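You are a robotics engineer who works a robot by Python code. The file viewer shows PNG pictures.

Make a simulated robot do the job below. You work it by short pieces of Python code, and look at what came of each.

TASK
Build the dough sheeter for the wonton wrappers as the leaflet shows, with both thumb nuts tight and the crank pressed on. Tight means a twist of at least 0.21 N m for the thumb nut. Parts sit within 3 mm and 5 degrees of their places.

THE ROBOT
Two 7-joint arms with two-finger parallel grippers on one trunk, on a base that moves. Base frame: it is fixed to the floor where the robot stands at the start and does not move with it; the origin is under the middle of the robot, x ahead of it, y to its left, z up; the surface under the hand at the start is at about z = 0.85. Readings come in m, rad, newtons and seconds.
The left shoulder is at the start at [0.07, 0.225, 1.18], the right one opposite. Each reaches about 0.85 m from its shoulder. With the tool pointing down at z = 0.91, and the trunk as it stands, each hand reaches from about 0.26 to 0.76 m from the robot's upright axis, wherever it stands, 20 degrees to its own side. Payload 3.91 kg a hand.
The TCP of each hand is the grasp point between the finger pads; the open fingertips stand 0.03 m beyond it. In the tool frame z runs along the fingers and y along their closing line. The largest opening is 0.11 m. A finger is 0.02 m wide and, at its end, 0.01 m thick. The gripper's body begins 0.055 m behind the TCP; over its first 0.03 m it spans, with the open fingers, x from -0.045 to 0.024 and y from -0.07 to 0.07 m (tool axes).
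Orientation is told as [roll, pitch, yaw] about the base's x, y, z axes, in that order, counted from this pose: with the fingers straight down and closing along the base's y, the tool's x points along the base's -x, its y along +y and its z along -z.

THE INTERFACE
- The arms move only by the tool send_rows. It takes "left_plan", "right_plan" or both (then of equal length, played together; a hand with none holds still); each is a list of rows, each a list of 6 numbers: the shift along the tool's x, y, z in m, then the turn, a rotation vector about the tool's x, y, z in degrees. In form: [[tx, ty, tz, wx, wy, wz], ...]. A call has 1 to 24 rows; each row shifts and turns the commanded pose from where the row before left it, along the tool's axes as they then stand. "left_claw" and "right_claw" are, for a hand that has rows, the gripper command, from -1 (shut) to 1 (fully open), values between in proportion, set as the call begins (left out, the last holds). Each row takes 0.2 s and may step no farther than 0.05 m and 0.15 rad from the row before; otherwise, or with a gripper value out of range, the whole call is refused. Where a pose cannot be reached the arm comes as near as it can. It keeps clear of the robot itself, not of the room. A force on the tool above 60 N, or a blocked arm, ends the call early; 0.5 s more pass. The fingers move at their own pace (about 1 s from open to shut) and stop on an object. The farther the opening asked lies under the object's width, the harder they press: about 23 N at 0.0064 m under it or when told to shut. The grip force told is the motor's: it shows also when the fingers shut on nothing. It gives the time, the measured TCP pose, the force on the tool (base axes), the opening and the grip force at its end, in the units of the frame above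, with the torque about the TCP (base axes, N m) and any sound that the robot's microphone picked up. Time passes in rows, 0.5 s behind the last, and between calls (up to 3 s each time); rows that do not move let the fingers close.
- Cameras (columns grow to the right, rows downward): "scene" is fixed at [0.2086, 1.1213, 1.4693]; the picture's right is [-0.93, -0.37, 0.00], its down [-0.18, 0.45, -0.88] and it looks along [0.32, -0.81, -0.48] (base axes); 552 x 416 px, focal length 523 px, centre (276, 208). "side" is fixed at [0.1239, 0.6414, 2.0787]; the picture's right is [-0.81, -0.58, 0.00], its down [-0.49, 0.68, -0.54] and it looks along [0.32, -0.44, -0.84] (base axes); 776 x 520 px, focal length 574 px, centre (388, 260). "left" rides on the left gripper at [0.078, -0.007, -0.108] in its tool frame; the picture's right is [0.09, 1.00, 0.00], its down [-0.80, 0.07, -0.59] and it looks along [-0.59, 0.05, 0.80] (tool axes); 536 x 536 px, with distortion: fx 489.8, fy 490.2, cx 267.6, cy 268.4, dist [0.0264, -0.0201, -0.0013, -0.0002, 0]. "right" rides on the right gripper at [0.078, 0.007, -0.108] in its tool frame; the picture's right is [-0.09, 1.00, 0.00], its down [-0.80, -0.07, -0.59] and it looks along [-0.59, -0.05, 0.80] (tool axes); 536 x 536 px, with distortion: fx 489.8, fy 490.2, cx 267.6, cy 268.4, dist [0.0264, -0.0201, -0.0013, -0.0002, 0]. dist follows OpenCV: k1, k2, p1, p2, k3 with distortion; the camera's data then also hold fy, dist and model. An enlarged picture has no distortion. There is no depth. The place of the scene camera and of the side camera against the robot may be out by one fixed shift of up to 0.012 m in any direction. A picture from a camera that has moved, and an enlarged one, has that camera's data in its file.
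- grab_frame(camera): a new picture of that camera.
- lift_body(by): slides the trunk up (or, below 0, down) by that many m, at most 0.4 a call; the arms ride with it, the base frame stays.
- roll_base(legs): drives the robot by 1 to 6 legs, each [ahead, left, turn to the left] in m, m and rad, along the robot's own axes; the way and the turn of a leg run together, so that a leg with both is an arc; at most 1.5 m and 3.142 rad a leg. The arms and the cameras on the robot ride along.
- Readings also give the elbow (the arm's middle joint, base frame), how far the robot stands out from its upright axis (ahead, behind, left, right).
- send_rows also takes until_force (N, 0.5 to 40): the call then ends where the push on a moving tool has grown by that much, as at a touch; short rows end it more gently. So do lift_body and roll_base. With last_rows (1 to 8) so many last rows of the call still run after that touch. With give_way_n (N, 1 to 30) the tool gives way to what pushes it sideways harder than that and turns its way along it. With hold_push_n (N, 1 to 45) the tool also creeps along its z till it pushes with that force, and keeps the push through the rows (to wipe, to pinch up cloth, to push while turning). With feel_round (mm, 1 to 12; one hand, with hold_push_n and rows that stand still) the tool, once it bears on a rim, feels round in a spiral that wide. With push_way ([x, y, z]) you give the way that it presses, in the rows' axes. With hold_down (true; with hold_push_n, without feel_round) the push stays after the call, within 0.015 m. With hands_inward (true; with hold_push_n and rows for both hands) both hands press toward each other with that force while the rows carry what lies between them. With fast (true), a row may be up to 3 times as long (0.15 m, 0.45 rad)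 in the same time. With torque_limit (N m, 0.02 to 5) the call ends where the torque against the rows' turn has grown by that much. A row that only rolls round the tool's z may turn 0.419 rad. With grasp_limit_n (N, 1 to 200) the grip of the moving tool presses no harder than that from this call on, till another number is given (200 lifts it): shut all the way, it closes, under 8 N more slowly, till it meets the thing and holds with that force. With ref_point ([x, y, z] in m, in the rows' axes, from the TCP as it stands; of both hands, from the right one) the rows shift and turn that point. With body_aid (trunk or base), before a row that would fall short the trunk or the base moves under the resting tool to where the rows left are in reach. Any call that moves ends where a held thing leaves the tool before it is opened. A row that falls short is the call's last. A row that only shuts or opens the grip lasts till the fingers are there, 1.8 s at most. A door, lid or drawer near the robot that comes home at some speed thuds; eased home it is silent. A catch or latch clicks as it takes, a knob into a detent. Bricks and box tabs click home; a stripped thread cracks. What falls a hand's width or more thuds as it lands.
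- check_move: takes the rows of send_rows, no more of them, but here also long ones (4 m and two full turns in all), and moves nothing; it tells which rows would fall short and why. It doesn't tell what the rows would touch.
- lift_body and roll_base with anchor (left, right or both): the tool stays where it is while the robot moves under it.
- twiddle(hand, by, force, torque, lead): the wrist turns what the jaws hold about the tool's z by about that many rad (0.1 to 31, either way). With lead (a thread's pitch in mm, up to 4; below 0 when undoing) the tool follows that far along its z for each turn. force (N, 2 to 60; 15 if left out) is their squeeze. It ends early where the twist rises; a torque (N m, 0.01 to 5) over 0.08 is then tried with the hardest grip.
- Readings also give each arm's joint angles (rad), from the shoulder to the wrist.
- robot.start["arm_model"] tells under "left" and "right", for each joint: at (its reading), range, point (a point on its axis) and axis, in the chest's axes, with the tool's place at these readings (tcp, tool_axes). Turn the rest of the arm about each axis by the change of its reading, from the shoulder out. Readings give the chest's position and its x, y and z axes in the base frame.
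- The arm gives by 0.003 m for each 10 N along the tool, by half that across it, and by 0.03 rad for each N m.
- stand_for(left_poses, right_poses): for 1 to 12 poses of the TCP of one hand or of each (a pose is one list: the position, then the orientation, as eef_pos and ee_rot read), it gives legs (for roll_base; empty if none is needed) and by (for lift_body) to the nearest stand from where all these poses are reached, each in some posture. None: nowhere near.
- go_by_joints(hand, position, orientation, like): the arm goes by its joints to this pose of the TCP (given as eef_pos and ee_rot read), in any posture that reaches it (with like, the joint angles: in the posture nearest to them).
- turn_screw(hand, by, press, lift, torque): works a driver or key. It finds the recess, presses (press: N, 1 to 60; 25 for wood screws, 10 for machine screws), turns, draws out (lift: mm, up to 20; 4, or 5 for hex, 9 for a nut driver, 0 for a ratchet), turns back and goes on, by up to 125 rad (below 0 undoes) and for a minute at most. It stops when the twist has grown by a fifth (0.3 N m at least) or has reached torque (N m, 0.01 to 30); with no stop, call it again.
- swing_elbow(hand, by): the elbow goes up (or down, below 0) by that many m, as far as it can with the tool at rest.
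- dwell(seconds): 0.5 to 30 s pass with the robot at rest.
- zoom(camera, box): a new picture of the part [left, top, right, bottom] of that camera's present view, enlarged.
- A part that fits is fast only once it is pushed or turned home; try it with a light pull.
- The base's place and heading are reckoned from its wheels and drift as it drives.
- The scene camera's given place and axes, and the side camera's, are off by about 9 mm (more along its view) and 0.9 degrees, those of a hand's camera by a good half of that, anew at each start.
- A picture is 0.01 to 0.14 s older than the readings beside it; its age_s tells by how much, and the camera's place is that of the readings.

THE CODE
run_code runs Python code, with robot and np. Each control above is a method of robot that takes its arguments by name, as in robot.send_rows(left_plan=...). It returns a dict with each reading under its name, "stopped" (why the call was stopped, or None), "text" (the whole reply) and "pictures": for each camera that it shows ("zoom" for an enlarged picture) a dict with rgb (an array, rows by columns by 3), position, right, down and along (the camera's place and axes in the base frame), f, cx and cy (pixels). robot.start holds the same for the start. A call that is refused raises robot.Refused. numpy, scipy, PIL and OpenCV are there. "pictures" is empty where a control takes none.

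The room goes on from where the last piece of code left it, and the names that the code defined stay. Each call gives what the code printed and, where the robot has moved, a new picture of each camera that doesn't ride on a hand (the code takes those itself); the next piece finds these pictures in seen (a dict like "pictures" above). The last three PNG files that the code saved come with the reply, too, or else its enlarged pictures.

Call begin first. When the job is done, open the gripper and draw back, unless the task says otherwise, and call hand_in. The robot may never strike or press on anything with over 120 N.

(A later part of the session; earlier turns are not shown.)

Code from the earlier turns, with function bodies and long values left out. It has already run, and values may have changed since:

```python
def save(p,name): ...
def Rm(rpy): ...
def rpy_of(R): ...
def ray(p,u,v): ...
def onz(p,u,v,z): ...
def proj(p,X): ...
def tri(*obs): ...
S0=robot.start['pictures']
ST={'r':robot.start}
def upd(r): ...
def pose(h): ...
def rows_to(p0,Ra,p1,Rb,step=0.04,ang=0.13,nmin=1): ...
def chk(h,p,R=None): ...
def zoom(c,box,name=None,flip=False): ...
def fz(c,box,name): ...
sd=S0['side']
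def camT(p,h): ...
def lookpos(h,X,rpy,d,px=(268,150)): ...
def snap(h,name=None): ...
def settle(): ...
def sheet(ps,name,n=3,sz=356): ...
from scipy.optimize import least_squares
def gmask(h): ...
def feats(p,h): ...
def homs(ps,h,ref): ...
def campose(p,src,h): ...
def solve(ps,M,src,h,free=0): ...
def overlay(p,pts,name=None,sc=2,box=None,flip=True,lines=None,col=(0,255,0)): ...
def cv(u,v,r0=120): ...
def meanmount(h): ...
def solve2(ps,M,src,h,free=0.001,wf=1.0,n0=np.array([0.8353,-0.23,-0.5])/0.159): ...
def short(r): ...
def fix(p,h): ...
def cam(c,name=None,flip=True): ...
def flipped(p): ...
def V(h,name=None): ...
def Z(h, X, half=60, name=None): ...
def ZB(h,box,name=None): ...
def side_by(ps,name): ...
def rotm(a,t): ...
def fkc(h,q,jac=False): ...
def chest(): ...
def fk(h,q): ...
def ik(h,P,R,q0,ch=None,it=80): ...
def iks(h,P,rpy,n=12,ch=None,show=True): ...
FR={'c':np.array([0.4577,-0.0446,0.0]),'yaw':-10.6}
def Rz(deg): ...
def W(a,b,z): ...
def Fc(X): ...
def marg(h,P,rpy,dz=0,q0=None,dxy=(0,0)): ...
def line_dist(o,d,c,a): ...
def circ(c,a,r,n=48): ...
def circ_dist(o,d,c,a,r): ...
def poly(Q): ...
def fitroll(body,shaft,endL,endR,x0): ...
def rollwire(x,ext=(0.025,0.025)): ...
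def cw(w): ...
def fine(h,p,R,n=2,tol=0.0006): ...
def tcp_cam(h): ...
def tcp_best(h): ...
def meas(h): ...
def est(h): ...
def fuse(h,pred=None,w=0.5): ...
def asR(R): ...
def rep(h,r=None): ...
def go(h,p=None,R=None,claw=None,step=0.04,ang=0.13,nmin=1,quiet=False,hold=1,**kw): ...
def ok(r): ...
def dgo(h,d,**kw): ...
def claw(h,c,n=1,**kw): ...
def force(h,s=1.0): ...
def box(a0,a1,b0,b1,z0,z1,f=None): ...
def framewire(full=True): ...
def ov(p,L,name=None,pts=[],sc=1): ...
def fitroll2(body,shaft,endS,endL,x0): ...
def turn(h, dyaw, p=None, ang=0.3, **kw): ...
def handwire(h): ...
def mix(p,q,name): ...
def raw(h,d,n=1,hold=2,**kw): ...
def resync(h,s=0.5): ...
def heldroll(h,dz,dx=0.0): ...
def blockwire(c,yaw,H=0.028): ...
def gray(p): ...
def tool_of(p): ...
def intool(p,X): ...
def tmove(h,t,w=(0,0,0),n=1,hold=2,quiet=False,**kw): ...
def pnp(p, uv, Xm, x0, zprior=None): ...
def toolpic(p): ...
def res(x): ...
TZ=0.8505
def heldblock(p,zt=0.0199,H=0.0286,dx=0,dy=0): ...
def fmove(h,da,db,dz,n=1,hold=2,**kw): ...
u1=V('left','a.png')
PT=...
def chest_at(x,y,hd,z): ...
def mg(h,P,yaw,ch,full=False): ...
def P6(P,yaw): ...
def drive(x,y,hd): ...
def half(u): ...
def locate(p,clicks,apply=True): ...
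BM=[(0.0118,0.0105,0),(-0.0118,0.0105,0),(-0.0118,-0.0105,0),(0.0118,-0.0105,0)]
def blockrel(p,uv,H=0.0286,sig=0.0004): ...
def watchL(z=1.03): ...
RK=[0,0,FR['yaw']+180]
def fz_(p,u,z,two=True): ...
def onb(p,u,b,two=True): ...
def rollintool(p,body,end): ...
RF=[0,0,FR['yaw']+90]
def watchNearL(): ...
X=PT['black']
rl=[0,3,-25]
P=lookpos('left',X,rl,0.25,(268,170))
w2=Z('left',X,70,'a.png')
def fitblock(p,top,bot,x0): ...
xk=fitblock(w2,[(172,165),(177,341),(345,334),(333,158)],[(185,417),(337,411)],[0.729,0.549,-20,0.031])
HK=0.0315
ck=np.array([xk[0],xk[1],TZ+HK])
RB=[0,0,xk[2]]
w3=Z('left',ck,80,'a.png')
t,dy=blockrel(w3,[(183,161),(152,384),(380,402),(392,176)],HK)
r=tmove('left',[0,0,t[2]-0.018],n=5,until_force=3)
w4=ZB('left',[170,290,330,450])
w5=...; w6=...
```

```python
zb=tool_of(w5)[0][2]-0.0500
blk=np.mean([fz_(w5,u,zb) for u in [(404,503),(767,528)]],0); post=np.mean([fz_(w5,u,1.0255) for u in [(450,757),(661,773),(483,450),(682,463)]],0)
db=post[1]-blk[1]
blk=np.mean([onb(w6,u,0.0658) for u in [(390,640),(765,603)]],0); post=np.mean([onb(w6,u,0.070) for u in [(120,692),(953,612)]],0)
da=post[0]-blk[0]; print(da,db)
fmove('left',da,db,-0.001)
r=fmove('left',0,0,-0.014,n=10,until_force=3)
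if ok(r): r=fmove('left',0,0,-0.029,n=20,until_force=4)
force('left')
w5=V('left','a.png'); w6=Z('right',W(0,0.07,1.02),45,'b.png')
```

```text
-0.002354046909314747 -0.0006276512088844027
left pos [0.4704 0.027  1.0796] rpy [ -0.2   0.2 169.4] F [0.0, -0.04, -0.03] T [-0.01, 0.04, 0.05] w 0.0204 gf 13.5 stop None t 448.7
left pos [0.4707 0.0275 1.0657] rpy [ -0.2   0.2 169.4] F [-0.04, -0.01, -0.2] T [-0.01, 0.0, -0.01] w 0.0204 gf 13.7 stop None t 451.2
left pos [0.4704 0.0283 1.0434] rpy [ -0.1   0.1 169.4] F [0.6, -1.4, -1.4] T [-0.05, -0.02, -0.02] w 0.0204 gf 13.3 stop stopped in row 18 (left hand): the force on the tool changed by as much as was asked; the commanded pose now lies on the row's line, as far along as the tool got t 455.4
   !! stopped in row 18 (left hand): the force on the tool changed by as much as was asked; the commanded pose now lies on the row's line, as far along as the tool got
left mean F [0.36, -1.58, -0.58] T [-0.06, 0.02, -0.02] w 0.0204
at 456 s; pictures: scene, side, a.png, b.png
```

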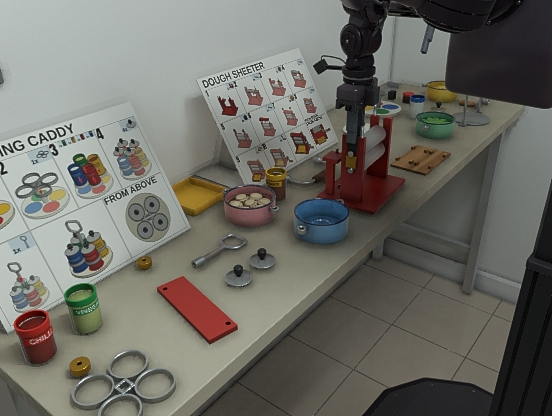

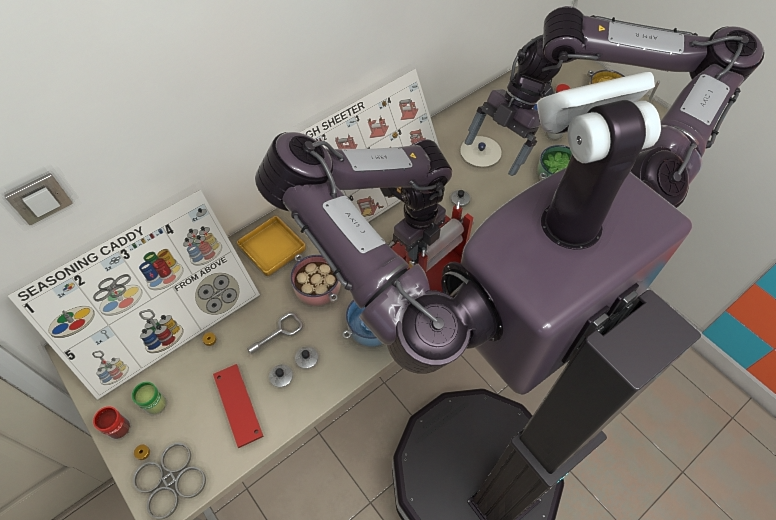

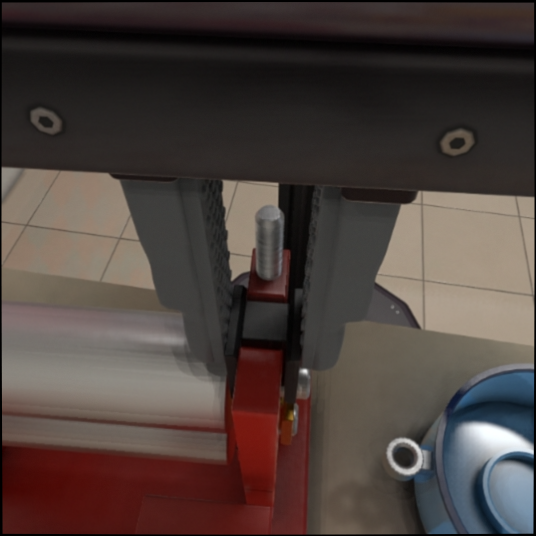

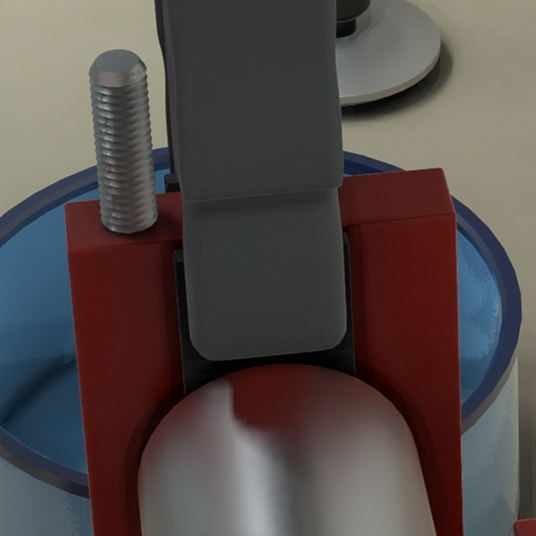

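```python
claw('left',cw(0.030),2,grasp_limit_n=200)
r=fmove('left',0,0,0.05,n=8,until_force=5)
go('left',[0.55,0.25,1.25],[0,0,-110],step=0.025)
w6=Z('right',W(0,0.07,1.02),45,'b.png')
go('right',[0.45,-0.25,1.25],[0,0,20],step=0.03)
rr=[0,-12,-60]; print(marg('right',[0.40,-0.36,1.25],rr), ST['r']['right_joint angles'])
zoom('scene',[370,40,530,160],'a.png')
```

```text
left pos [0.4702 0.0285 1.0431] rpy [ -0.1   0.1 169.4] F [-0.12, -0.77, 0.09] T [0.02, 0.01, 0.0] w 0.0306 gf 0.1 stop None t 457.4
left pos [0.4701 0.0281 1.0936] rpy [ -0.1   0.2 169.3] F [0.22, -0.06, -0.16] T [0.02, 0.0, 0.0] w 0.0306 gf 0.0 stop None t 460.0
left pos [0.5487 0.2517 1.2485] rpy [  -0.    -0.1 -109.7] F [0.5, 0.6, 0.5] T [0.03, 0.02, -0.01] w 0.0306 gf 0.1 stop None t 463.4
right pos [ 0.4505 -0.2501  1.2497] rpy [-0.1  0.1 19.7] F [-0.7, 0.0, -1.2] T [-0.01, 0.0, 0.0] w 0.1099 gf 0.1 stop None t 465.9
-0.054 [2.552, 0.878, -2.327, 1.981, -1.415, 0.545, 1.817]
at 466 s; pictures: scene, side, b.png, a.png
```

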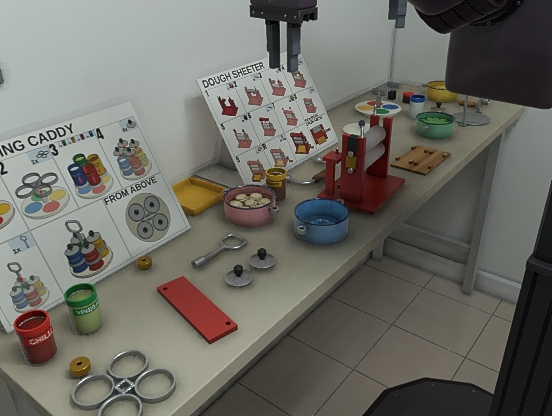

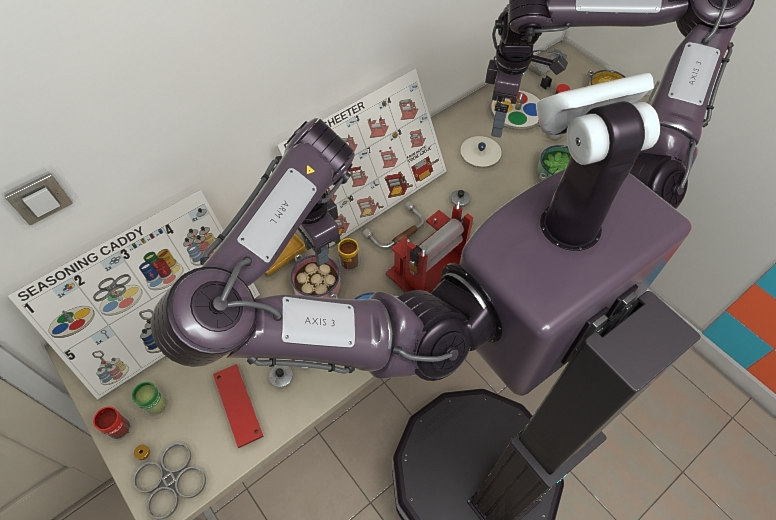

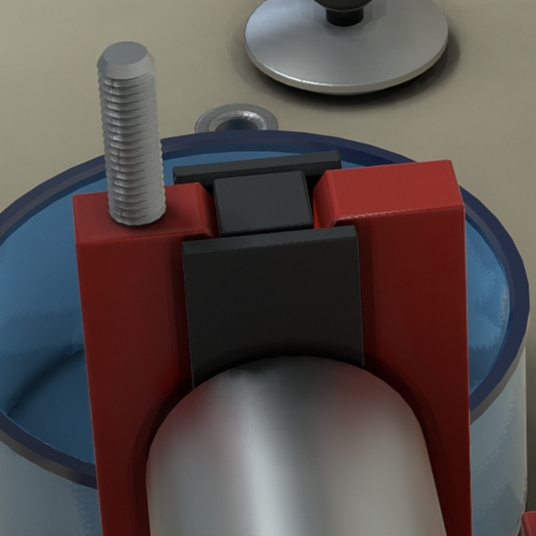

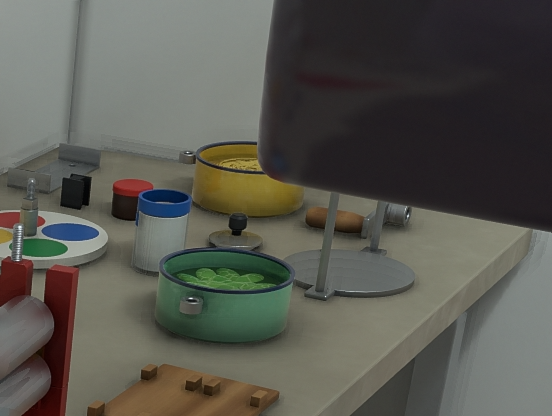

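```python
sc=S0['scene']
def Tb(X): X=np.array(X); return np.array([0.967*X[0]-0.254*X[1],0.254*X[0]+0.967*X[1],X[2]]).round(3)
def Tb2(d,l): return np.array([0.967*d+0.254*l,-0.254*d+0.967*l])
for n,(a,b) in dict(black=((392,95),(546,82)),shelf=((386,89),(547,62)),rodfar=((489,50),(657,82)),crankhub=((485,102),(650,118)),blue=((417,98),(559,117)),ypot=((443,86),(609,80)),post=((379,91),(520,93))).items():
    X,e=tri((sc,*a),(sd,*b)); print(n,X,Tb(X),round(e[0],3))
for n,(p,uv,z) in dict(legfoot=(sc,(467,291),0.0),legback=(sc,(378,258),0.0),wall1=(sc,(540,322),0),wall2=(sc,(420,280),0),wall3=(sd,(710,345),0),wall4=(sd,(776,395),0),rodnearbase=(sc,(462,125),0.855),rodfarbase=(sc,(478,112),0.855),corner=(sc,(525,102),0.85),chest=(seen['scene'],(452,90),1.15)).items():
    X=onz(p,*uv,z); print(n,X,Tb(X))
zoom('scene',[360,160,552,330],'a.png')
```

```text
black [ 0.525  -0.7638  0.9141] [ 0.702 -0.605  0.914] 0.018
shelf [ 0.566  -0.8564  0.9076] [ 0.765 -0.684  0.908] 0.019
rodfar [ 0.2275 -0.684   1.1129] [ 0.394 -0.604  1.113] 0.019
crankhub [ 0.2097 -0.7974  0.9145] [ 0.405 -0.718  0.915] 0.02
blue [ 0.4152 -0.599   0.9612] [ 0.554 -0.474  0.961] 0.016
ypot [ 0.3626 -0.8398  0.9453] [ 0.564 -0.72   0.945] 0.023
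post [ 0.5455 -0.616   0.9666] [ 0.684 -0.457  0.967] 0.017
legfoot [ 0.1067 -0.9486  0.    ] [ 0.344 -0.89   0.   ]
legback [ 0.5355 -1.0602  0.    ] [ 0.787 -0.889  0.   ]
wall1 [-0.1911 -0.8441  0.    ] [ 0.03  -0.865  0.   ]
wall2 [ 0.3158 -0.9536  0.    ] [ 0.548 -0.842  0.   ]
wall3 [-0.3592 -0.8625  0.    ] [-0.128 -0.925  0.   ]
wall4 [-0.6281 -0.8047  0.    ] [-0.403 -0.938  0.   ]
rodnearbase [ 0.2489 -0.6896  0.855 ] [ 0.416 -0.604  0.855]
rodfarbase [ 0.206  -0.8545  0.855 ] [ 0.416 -0.774  0.855]
corner [ 0.044  -1.0643  0.85  ] [ 0.313 -1.018  0.85 ]
chest [ 0.2671 -0.0384  1.15  ] [0.268 0.031 1.15 ]
at 466 s; pictures: a.png
```

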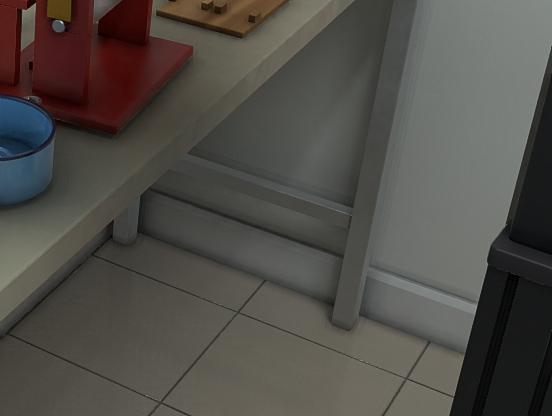

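```python
HOME=(0.125,0.15,-18)
go('right',[0.46,-0.16,1.27],[0,0,10],step=0.03)
xy=Tb2(0.08,-0.20); print(xy)
drive(xy[0],xy[1],-35)
print(ST['r']['stands out'],ST['r']['right_elbow'],Tb(ST['r']['right_elbow']))
V('right','a.png')
```

```text
right pos [ 0.4599 -0.1603  1.2698] rpy [ 0.1  0.1 10.1] F [-0.2, 1.5, -0.3] T [0.01, -0.01, -0.01] w 0.1099 gf 0.2 stop None t 467.6
[ 0.0266 -0.2137]
[0.0213, -0.2148, -0.615] None
left pos [ 0.4566 -0.2425  1.2481] rpy [   0.    -0.1 -126.5] F [0.4, 0.2, -0.4] T [0.01, 0.01, 0.01] w 0.0306 gf 0.1 stop None t 471.6
right pos [ 0.2522 -0.611   1.2698] rpy [ 0.2  0.  -6.3] F [0.4, -0.1, -0.1] T [0.01, -0.02, -0.03] w 0.1099 gf 0.0 stop None t 471.6
[0.464, 0.265, 0.533, 0.485] [-0.039, -0.6751, 1.5623] [ 0.134 -0.663  1.562]
at 472 s; pictures: scene, side, a.png
```

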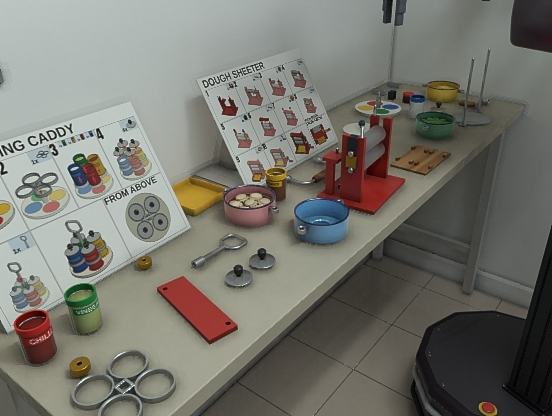

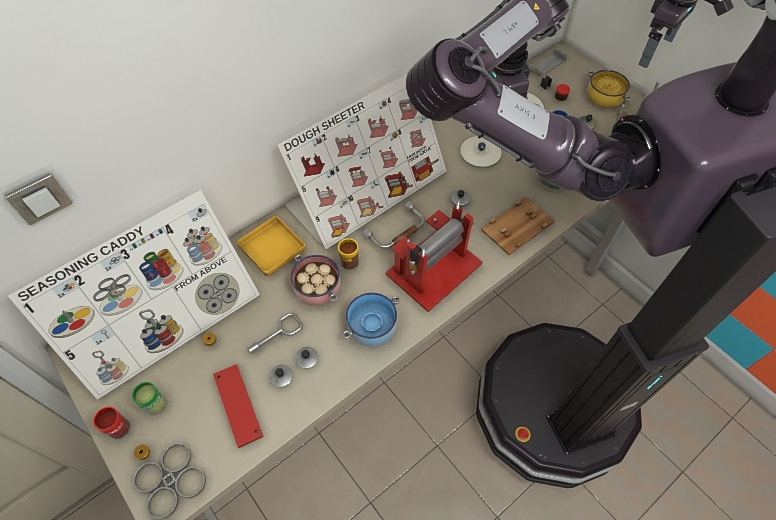

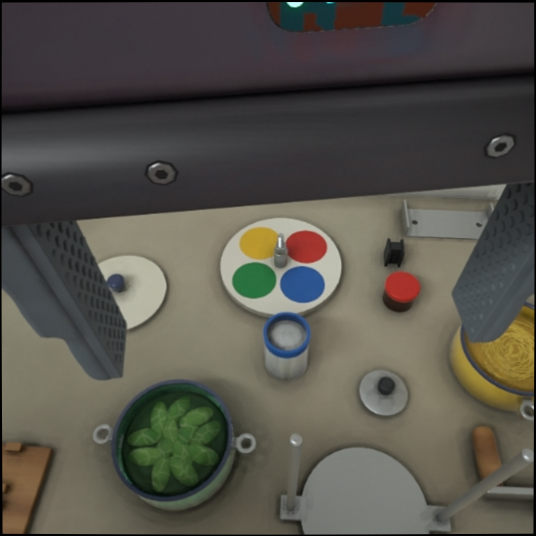

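```python
v1=V('right')
v1z=ZB('right',[350,170,510,330],'b.png')
for n,(uv,z) in dict(black=((394,247),0.882),shelfL=((405,226),0.853),shelfR=((486,226),0.853),red=((403,286),0.89),crankTip=((482,428),0.862),wall=((450,198),0.8505),rod1base=((292,505),0.86),rod2base=((440,518),0.86)).items():
    X=onz(v1,*uv,z); print(n,X,Tb(X))
rr=[0,0,-35]; P=[0.27,-0.70,1.27]; print(marg('right',P,rr)); go('right',P,rr,step=0.02,ang=0.1)
print(Tb(ST['r']['right_elbow']))
v2=V('right','a.png')
```

```text
black [ 0.5387 -0.825   0.882 ] [ 0.731 -0.661  0.882]
shelfL [ 0.5926 -0.8676  0.853 ] [ 0.793 -0.688  0.853]
shelfR [ 0.5672 -0.9792  0.853 ] [ 0.797 -0.803  0.853]
red [ 0.4732 -0.8102  0.89  ] [ 0.663 -0.663  0.89 ]
crankTip [ 0.3004 -0.8372  0.862 ] [ 0.503 -0.733  0.862]
wall [ 0.6322 -0.9548  0.8505] [ 0.854 -0.763  0.85 ]
rod1base [ 0.2705 -0.6234  0.86  ] [ 0.42  -0.534  0.86 ]
rod2base [ 0.2296 -0.7594  0.86  ] [ 0.415 -0.676  0.86 ]
0.13
right pos [ 0.2672 -0.6987  1.2698] rpy [ -0.1   0.1 -35.2] F [0.0, 0.3, 0.6] T [-0.05, -0.01, -0.03] w 0.1099 gf 0.0 stop None t 473.5
[ 0.14  -0.663  1.558]
at 473 s; pictures: scene, side, b.png, a.png
```

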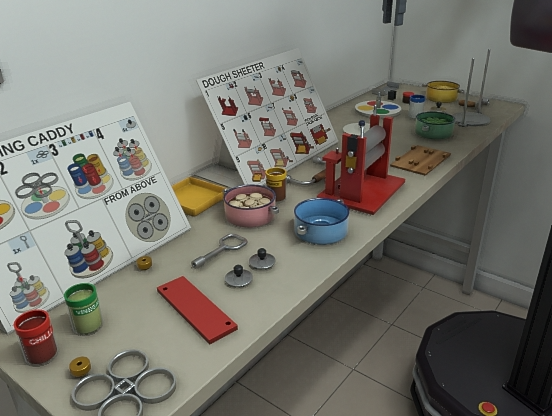

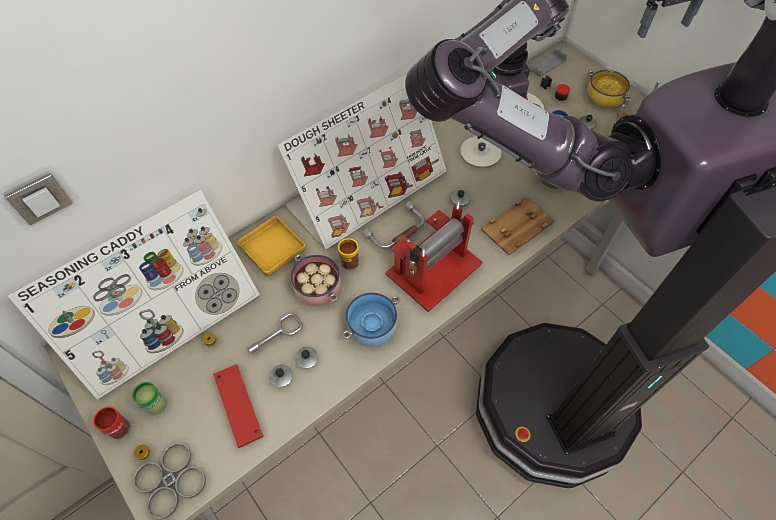

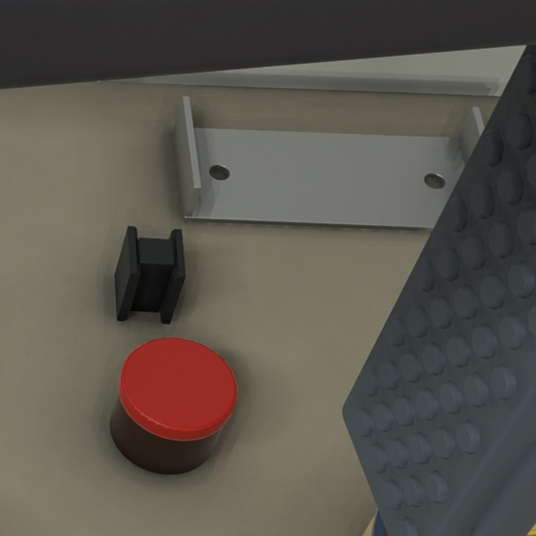

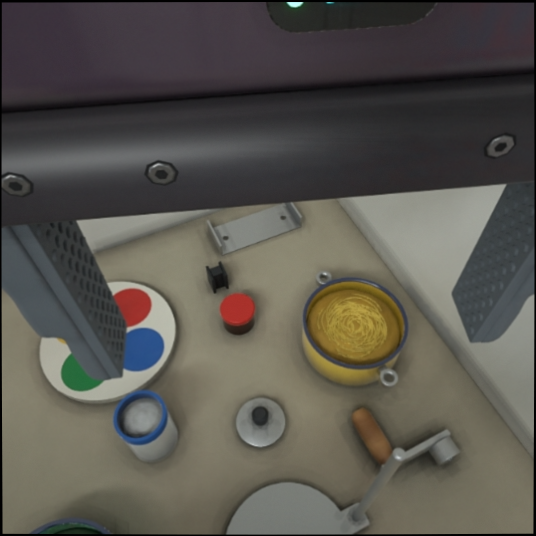

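```python
print(Tb(tri((v1,527,456),(v2,399,455))[0]),Tb(onz(v2,440,335,0.8505)),Tb(onz(v2,520,445,0.8505)),Tb(onz(v2,345,212,0.8505)))
K2=np.array([0.5387,-0.825,0.90]); SH=np.array([0.588,-0.868,0.893])
for d,l,hd,z in [(0.16,-0.27,-25,1.37),(0.18,-0.30,-20,1.37),(0.18,-0.27,-15,1.37),(0.20,-0.28,-25,1.33),(0.2,-0.30,-15,1.37)]:
    xy=Tb2(d,l); ch=chest_at(xy[0],xy[1],hd,z); out=[]
    for P in (K2,K2+[0,0,0.2],SH,SH+[0,0,0.2]):
        m,q=mg('right',P,-18,ch,True); el=ch[0]+ch[1]@fkc('right',q,True)[3][3]; out.append((m,q[6],Tb(el).tolist()))
    print(d,l,hd,z,out)
```

```text
[ 0.412 -0.672  1.075] [ 0.539 -0.876  0.85 ] [ 0.396 -0.869  0.85 ] [ 0.766 -0.88   0.85 ]
0.16 -0.27 -25 1.37 [(0.21, np.float64(1.97), [0.462, -0.591, 1.28]), (0.19, np.float64(1.94), [0.443, -0.656, 1.42]), (-0.29, np.float64(2.85), [0.462, -0.597, 1.286]), (-0.16, np.float64(2.11), [0.481, -0.576, 1.383])]
0.18 -0.3 -20 1.37 [(0.37, np.float64(1.88), [0.474, -0.686, 1.29]), (0.2, np.float64(2.1), [0.454, -0.72, 1.433]), (-0.08, np.float64(2.3), [0.501, -0.59, 1.255]), (0.18, np.float64(1.86), [0.5, -0.655, 1.406])]
0.18 -0.27 -15 1.37 [(0.39, np.float64(1.86), [0.477, -0.677, 1.298]), (0.17, np.float64(2.03), [0.453, -0.709, 1.428]), (0.02, np.float64(2.13), [0.518, -0.586, 1.27]), (0.17, np.float64(1.81), [0.503, -0.653, 1.407])]
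0.2 -0.28 -25 1.33 [(0.32, np.float64(1.9), [0.468, -0.689, 1.278]), (0.19, np.float64(2.08), [0.447, -0.699, 1.422]), (-0.01, np.float64(2.09), [0.507, -0.593, 1.248]), (0.18, np.float64(1.85), [0.497, -0.636, 1.388])]
0.2 -0.3 -15 1.37 [(0.4, np.float64(1.97), [0.487, -0.721, 1.302]), (0.17, np.float64(2.15), [0.463, -0.747, 1.431]), (0.4, np.float64(1.78), [0.531, -0.643, 1.281]), (0.18, np.float64(1.95), [0.505, -0.705, 1.419])]
at 473 s; pictures: none, as the robot has not moved
```

```python
xy=Tb2(0.18,-0.28); print(xy)
drive(xy[0],xy[1],-18)
print(Tb(ST['r']['right_elbow']))
X=np.array([0.5387,-0.825,0.882]); rr=[0,3,-15]
P=lookpos('right',X,rr,0.26,(268,170)); print(P,Tb(P),marg('right',P,rr))
go('right',P+[-0.02,0.02,0.12],rr,step=0.02,claw=cw(0.04)); print(Tb(ST['r']['right_elbow']))
go('right',P,rr,step=0.02); print(Tb(ST['r']['right_elbow']))
V('right','b.png'); w2=Z('right',X,70,'a.png')
```

```text
[ 0.1029 -0.3165]
[0.0991, -0.3237, -0.308] None
left pos [ 0.5235 -0.2098  1.2491] rpy [   0.1   -0.2 -108.8] F [-0.6, -0.2, 0.3] T [0.01, 0.01, 0.0] w 0.0306 gf 0.1 stop None t 476.5
right pos [ 0.4831 -0.7027  1.2705] rpy [ -0.    0.  -17.4] F [-0.9, 0.2, -0.9] T [0.02, 0.0, 0.02] w 0.1099 gf 0.1 stop None t 476.5
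[ 0.382 -0.701  1.557]
[ 0.5151 -0.8161  1.011 ] [ 0.705 -0.658  1.011] 0.25
right pos [ 0.495  -0.7964  1.13  ] rpy [ -0.    2.9 -15.2] F [0.1, 0.0, -0.2] T [0.01, -0.01, -0.01] w 0.0404 gf 0.1 stop None t 479.3
[ 0.42  -0.721  1.484]
right pos [ 0.5147 -0.8159  1.0115] rpy [ -0.    3.1 -14.8] F [0.0, -0.4, -0.3] T [-0.01, -0.02, 0.02] w 0.0404 gf 0.0 stop None t 481.2
[ 0.457 -0.72   1.397]
at 481 s; pictures: scene, side, b.png, a.png
```

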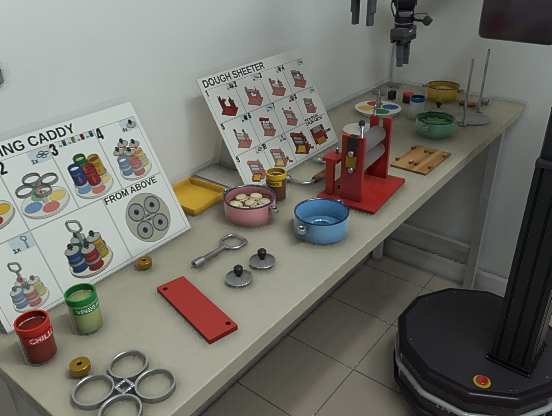

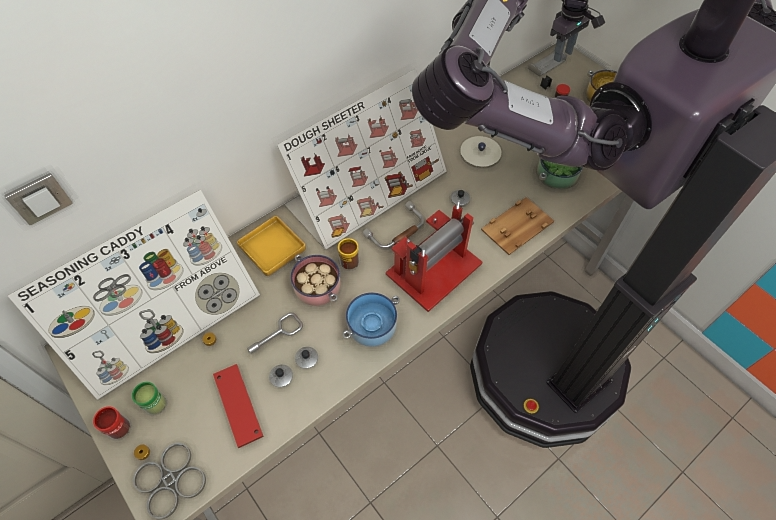

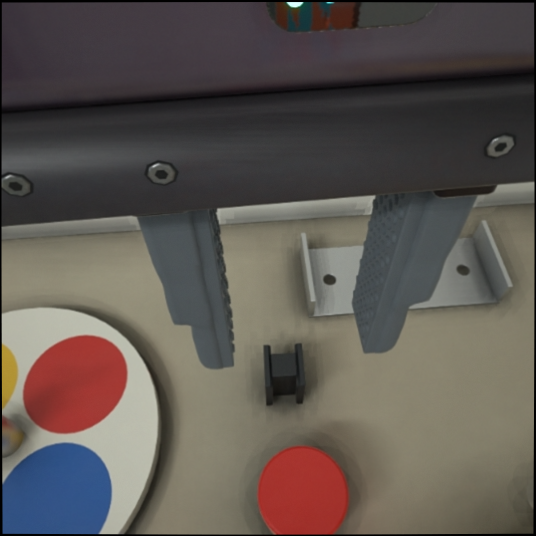

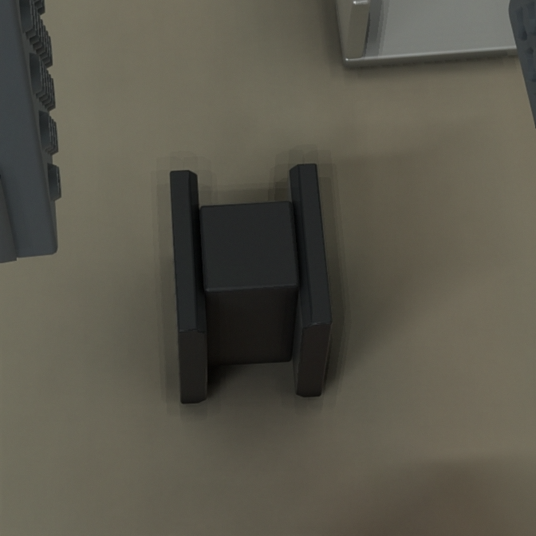

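```python
xk=fitblock(w2,[(169,171),(178,331),(333,323),(317,164)],[(181,403),(321,395)],[0.538,-0.825,-17,0.031])
ck=np.array([xk[0],xk[1],TZ+HK]); RB=[0,0,xk[2]]
go('right',ck+[0,0,0.07],RB,claw=cw(0.030),step=0.015); go('right',ck+[0,0,0.04],RB,step=0.005,until_force=3)
w3=Z('right',ck,80,'a.png')
```

```text
[  0.5426  -0.824  -17.2606   0.0313] [ 1.1  0.6  0.3 -0.2 -1.  -0.6 -0.6 -0.2  0.3  0.1 -0.1  0.4]
right pos [ 0.542  -0.825   0.9523] rpy [ -0.1   0.  -17.3] F [0.3, 0.1, 0.4] T [-0.02, 0.02, -0.01] w 0.0298 gf 0.1 stop None t 482.9
right pos [ 0.5431 -0.8232  0.922 ] rpy [ -0.1  -0.  -17.2] F [-0.1, 0.4, -0.6] T [0.02, 0.0, -0.02] w 0.0298 gf 0.2 stop None t 484.7
at 485 s; pictures: scene, side, a.png
```

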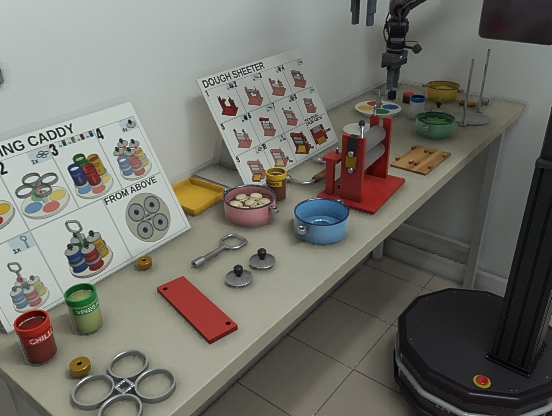

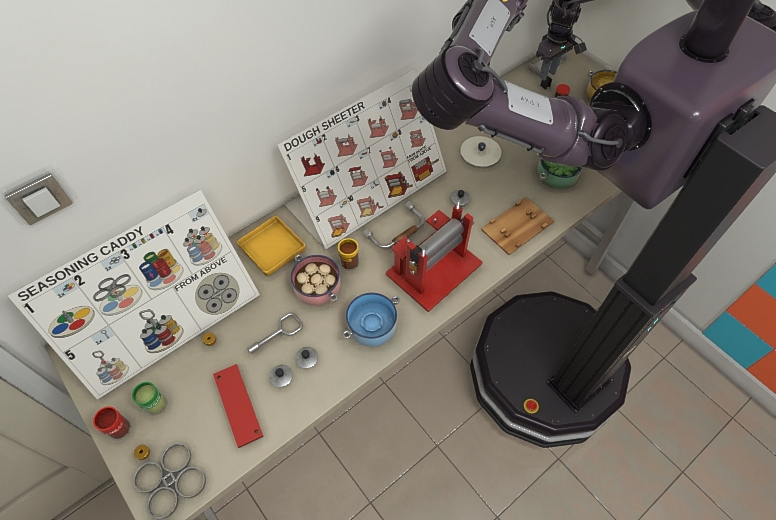

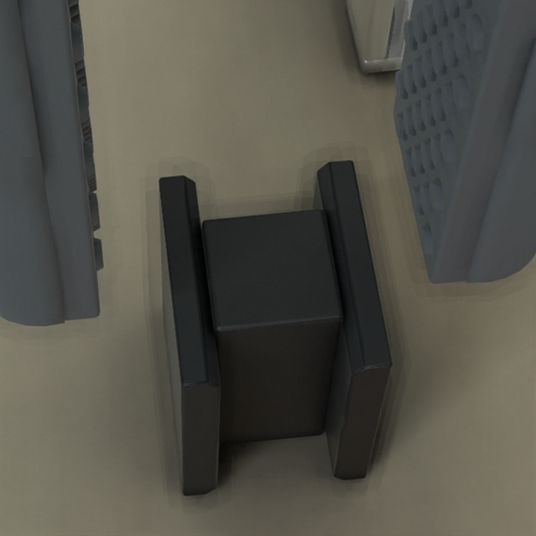

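```python
t,dy=blockrel(w3,[(159,178),(183,385),(392,365),(353,161)],HK)
tmove('right',[t[0],t[1],0],[0,0,-dy])
r=tmove('right',[0,0,t[2]-0.018],n=5,until_force=3)
claw('right',-1,1,grasp_limit_n=15)
tmove('right',[0,0,-0.06],n=6)
w4=ZB('right',[220,290,380,450]); ov(w4,heldblock(w4,0.018,HK),'c.png')
if ST['r']['right_grip_width']>0.018:
    go('right',[0.52,-0.80,1.10],[0,0,-10],step=0.015)
    go('right',[0.47,-0.62,1.22],[0,0,50],step=0.015,ang=0.08)
    print(Tb(est('right')[0]))
```

```text
block [  0.5423  -0.8246   0.8819 -17.3321] [ 0.3  0.3 -0.9  0.3  0.5 -0.2  0.1 -0.4 -0.3] in tool [ 0.0007 -0.0023  0.0404] dyaw -0.09084139233982569
right pos [ 0.542  -0.8251  0.9217] rpy [ -0.1   0.  -17.3] F [0.17, -0.04, 0.09] T [0.02, 0.01, 0.04] w 0.0298 gf 0.1 stop None t 485.4
right pos [ 0.5419 -0.8247  0.9002] rpy [ -0.1   0.  -17.3] F [0.35, 0.11, -0.02] T [-0.01, 0.01, -0.01] w 0.0298 gf 0.0 stop None t 487.0
right pos [ 0.5419 -0.8248  0.9008] rpy [  0.1  -0.2 -17.3] F [-0.19, 0.04, 0.02] T [-0.01, -0.01, -0.03] w 0.0203 gf 13.2 stop None t 488.3
right pos [ 0.5416 -0.8244  0.9601] rpy [  0.2  -0.2 -17.2] F [-0.32, 0.22, -0.31] T [0.0, 0.0, 0.0] w 0.0203 gf 13.8 stop None t 490.0
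right pos [ 0.5199 -0.8001  1.0992] rpy [ -0.1  -0.  -10.3] F [-0.5, -0.5, -0.6] T [-0.05, -0.01, 0.01] w 0.0203 gf 13.8 stop None t 492.6
right pos [ 0.4702 -0.6197  1.2204] rpy [ 0.1  0.2 50. ] F [0.7, -0.1, -0.4] T [-0.01, -0.02, -0.04] w 0.0203 gf 13.1 stop None t 496.3
[ 0.612 -0.48   1.22 ]
at 496 s; pictures: scene, side, c.png
```

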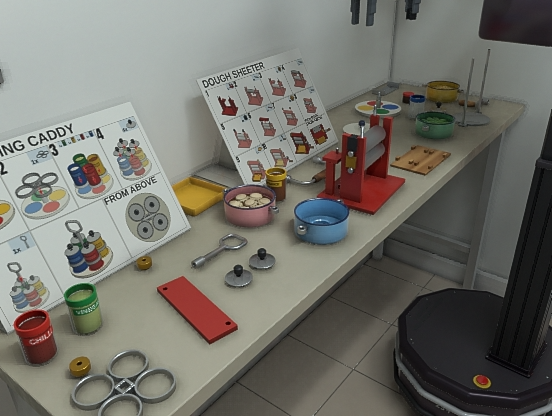

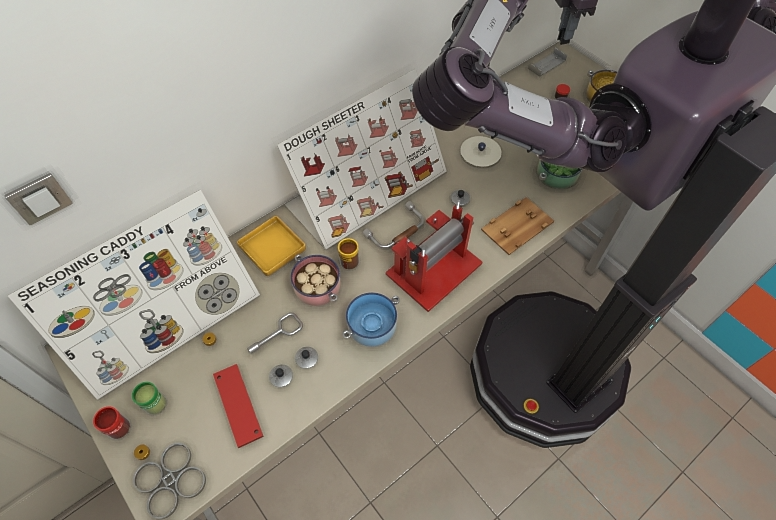

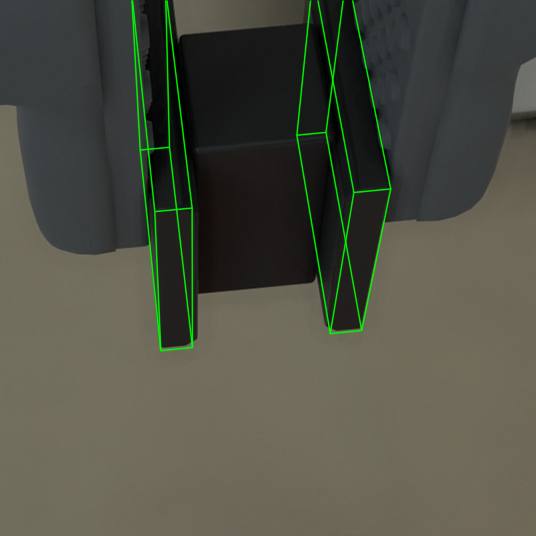

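```python
drive(*HOME)
go('right',W(0.03,-0.16,1.19),[0,0,110],step=0.02,ang=0.1)
def watchR(z=1.03):
    rl=[0,-28,FR['yaw']-90]; P=lookpos('left',W(0,-0.07,z),rl,0.40,(268,190)); return go('left',P,rl,step=0.02,ang=0.1,claw=1)
watchR()
w1=ZB('left',[130,270,396,536]); ov(w1,framewire(False),'a.png',sc=2)
```

```text
[0.1221, 0.1507, -0.307] None
left pos [0.5447 0.2651 1.2488] rpy [   0.    -0.2 -108.8] F [-1.3, 0.0, 0.7] T [-0.02, 0.04, 0.01] w 0.0306 gf 0.1 stop None t 499.9
right pos [ 0.4912 -0.1451  1.2211] rpy [-0.   0.4 50. ] F [0.0, 0.1, 1.3] T [0.02, 0.0, 0.05] w 0.0203 gf 13.2 stop None t 499.9
right pos [ 0.4566 -0.2079  1.1904] rpy [  0.1  -0.1 110. ] F [0.2, -0.1, -0.9] T [0.01, 0.02, -0.01] w 0.0203 gf 13.7 stop None t 502.5
left pos [0.4726 0.0931 1.1983] rpy [   0.1  -28.1 -100.6] F [0.1, 0.0, 0.1] T [-0.01, 0.05, -0.03] w 0.1101 gf 0.0 stop None t 505.2
at 505 s; pictures: scene, side, a.png
```

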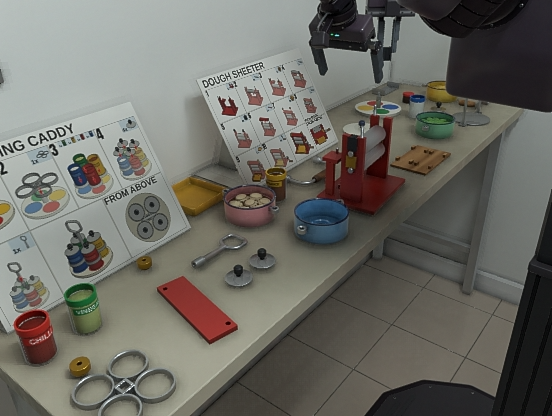

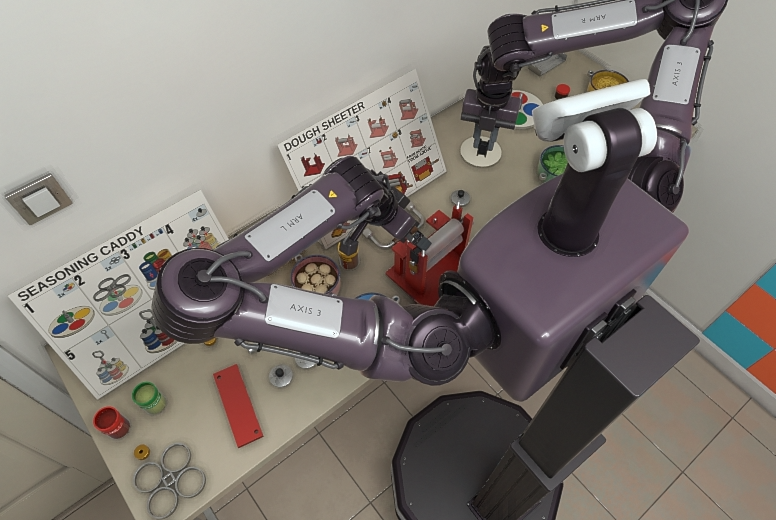

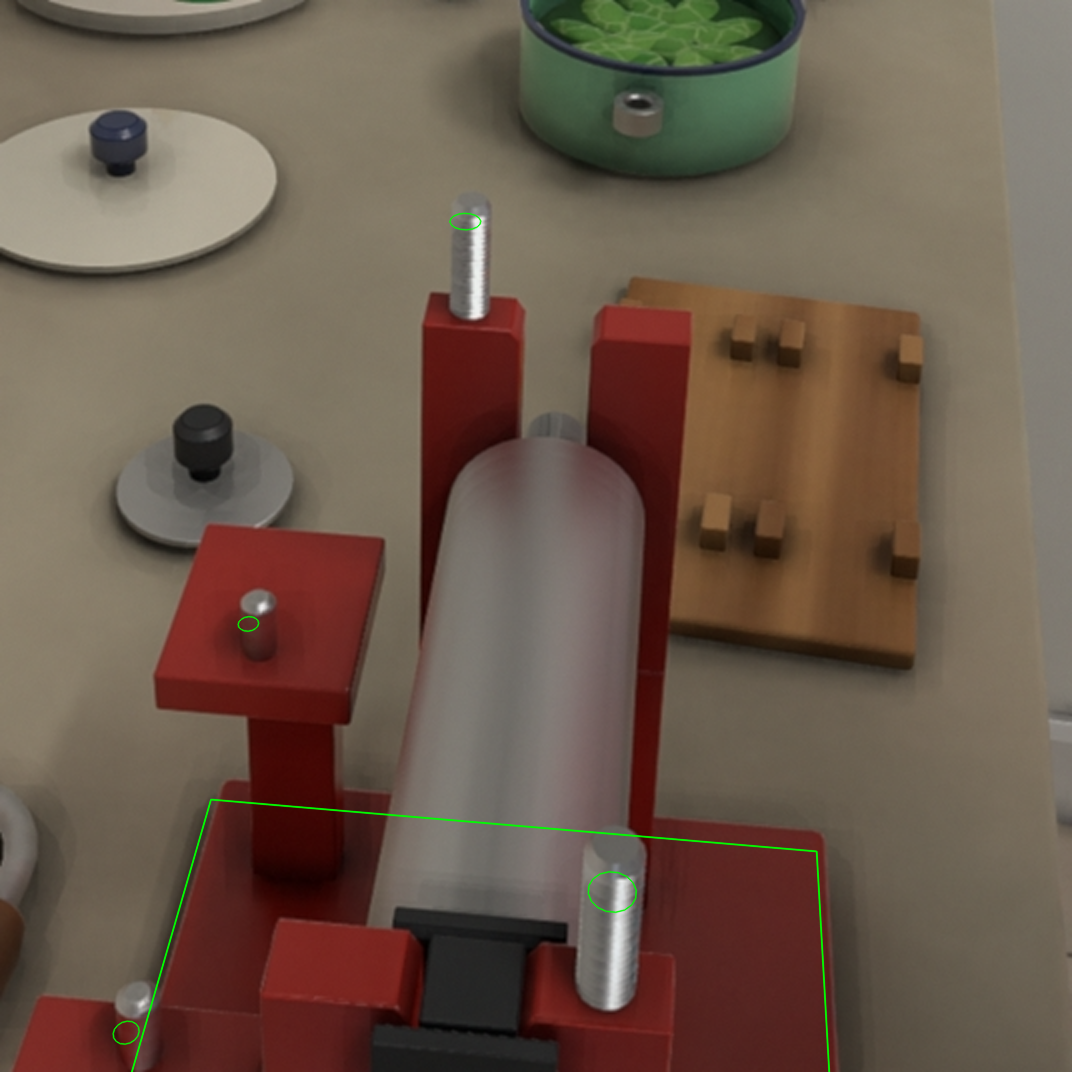

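```python
locate(w1,dict(studL=half((616,847)),pinL=half((135,995)),pinR=half((259,599)),studR=half((472,203))))
RK=[0,0,FR['yaw']+180]
go('right',W(0,-0.0763,1.125),RK,step=0.015,ang=0.08)
go('right',W(0,-0.0763,1.09),RK,step=0.008); go('right',W(0,-0.0763,1.082),RK,step=0.004,until_force=2.5)
w5=ZB('right',[210,310,400,500]); ov(w5,[],'a.png',sc=2)
w6=Z('left',W(0,-0.07,1.035),42); ov(w6,[],'b.png',sc=2)
```

```text
frame [  0.455   -0.0505  -0.0001 -10.9733] [-0.8 -0.2  1.   0.7 -0.5  0.9  0.6 -1.7 -0.3]
right pos [ 0.4397 -0.1253  1.1251] rpy [ -0.1  -0.1 168.9] F [0.1, 0.4, -0.8] T [0.01, -0.01, -0.03] w 0.0203 gf 13.9 stop None t 508.1
right pos [ 0.4402 -0.1254  1.0893] rpy [  0.    0.1 169.2] F [1.0, -0.3, 0.4] T [-0.01, -0.03, -0.01] w 0.0203 gf 13.5 stop None t 509.5
right pos [ 0.4407 -0.1258  1.0826] rpy [ -0.1   0.3 169.1] F [0.0, -0.5, -0.6] T [0.03, 0.01, 0.0] w 0.0203 gf 13.6 stop None t 510.3
at 510 s; pictures: scene, side, a.png, b.png
```

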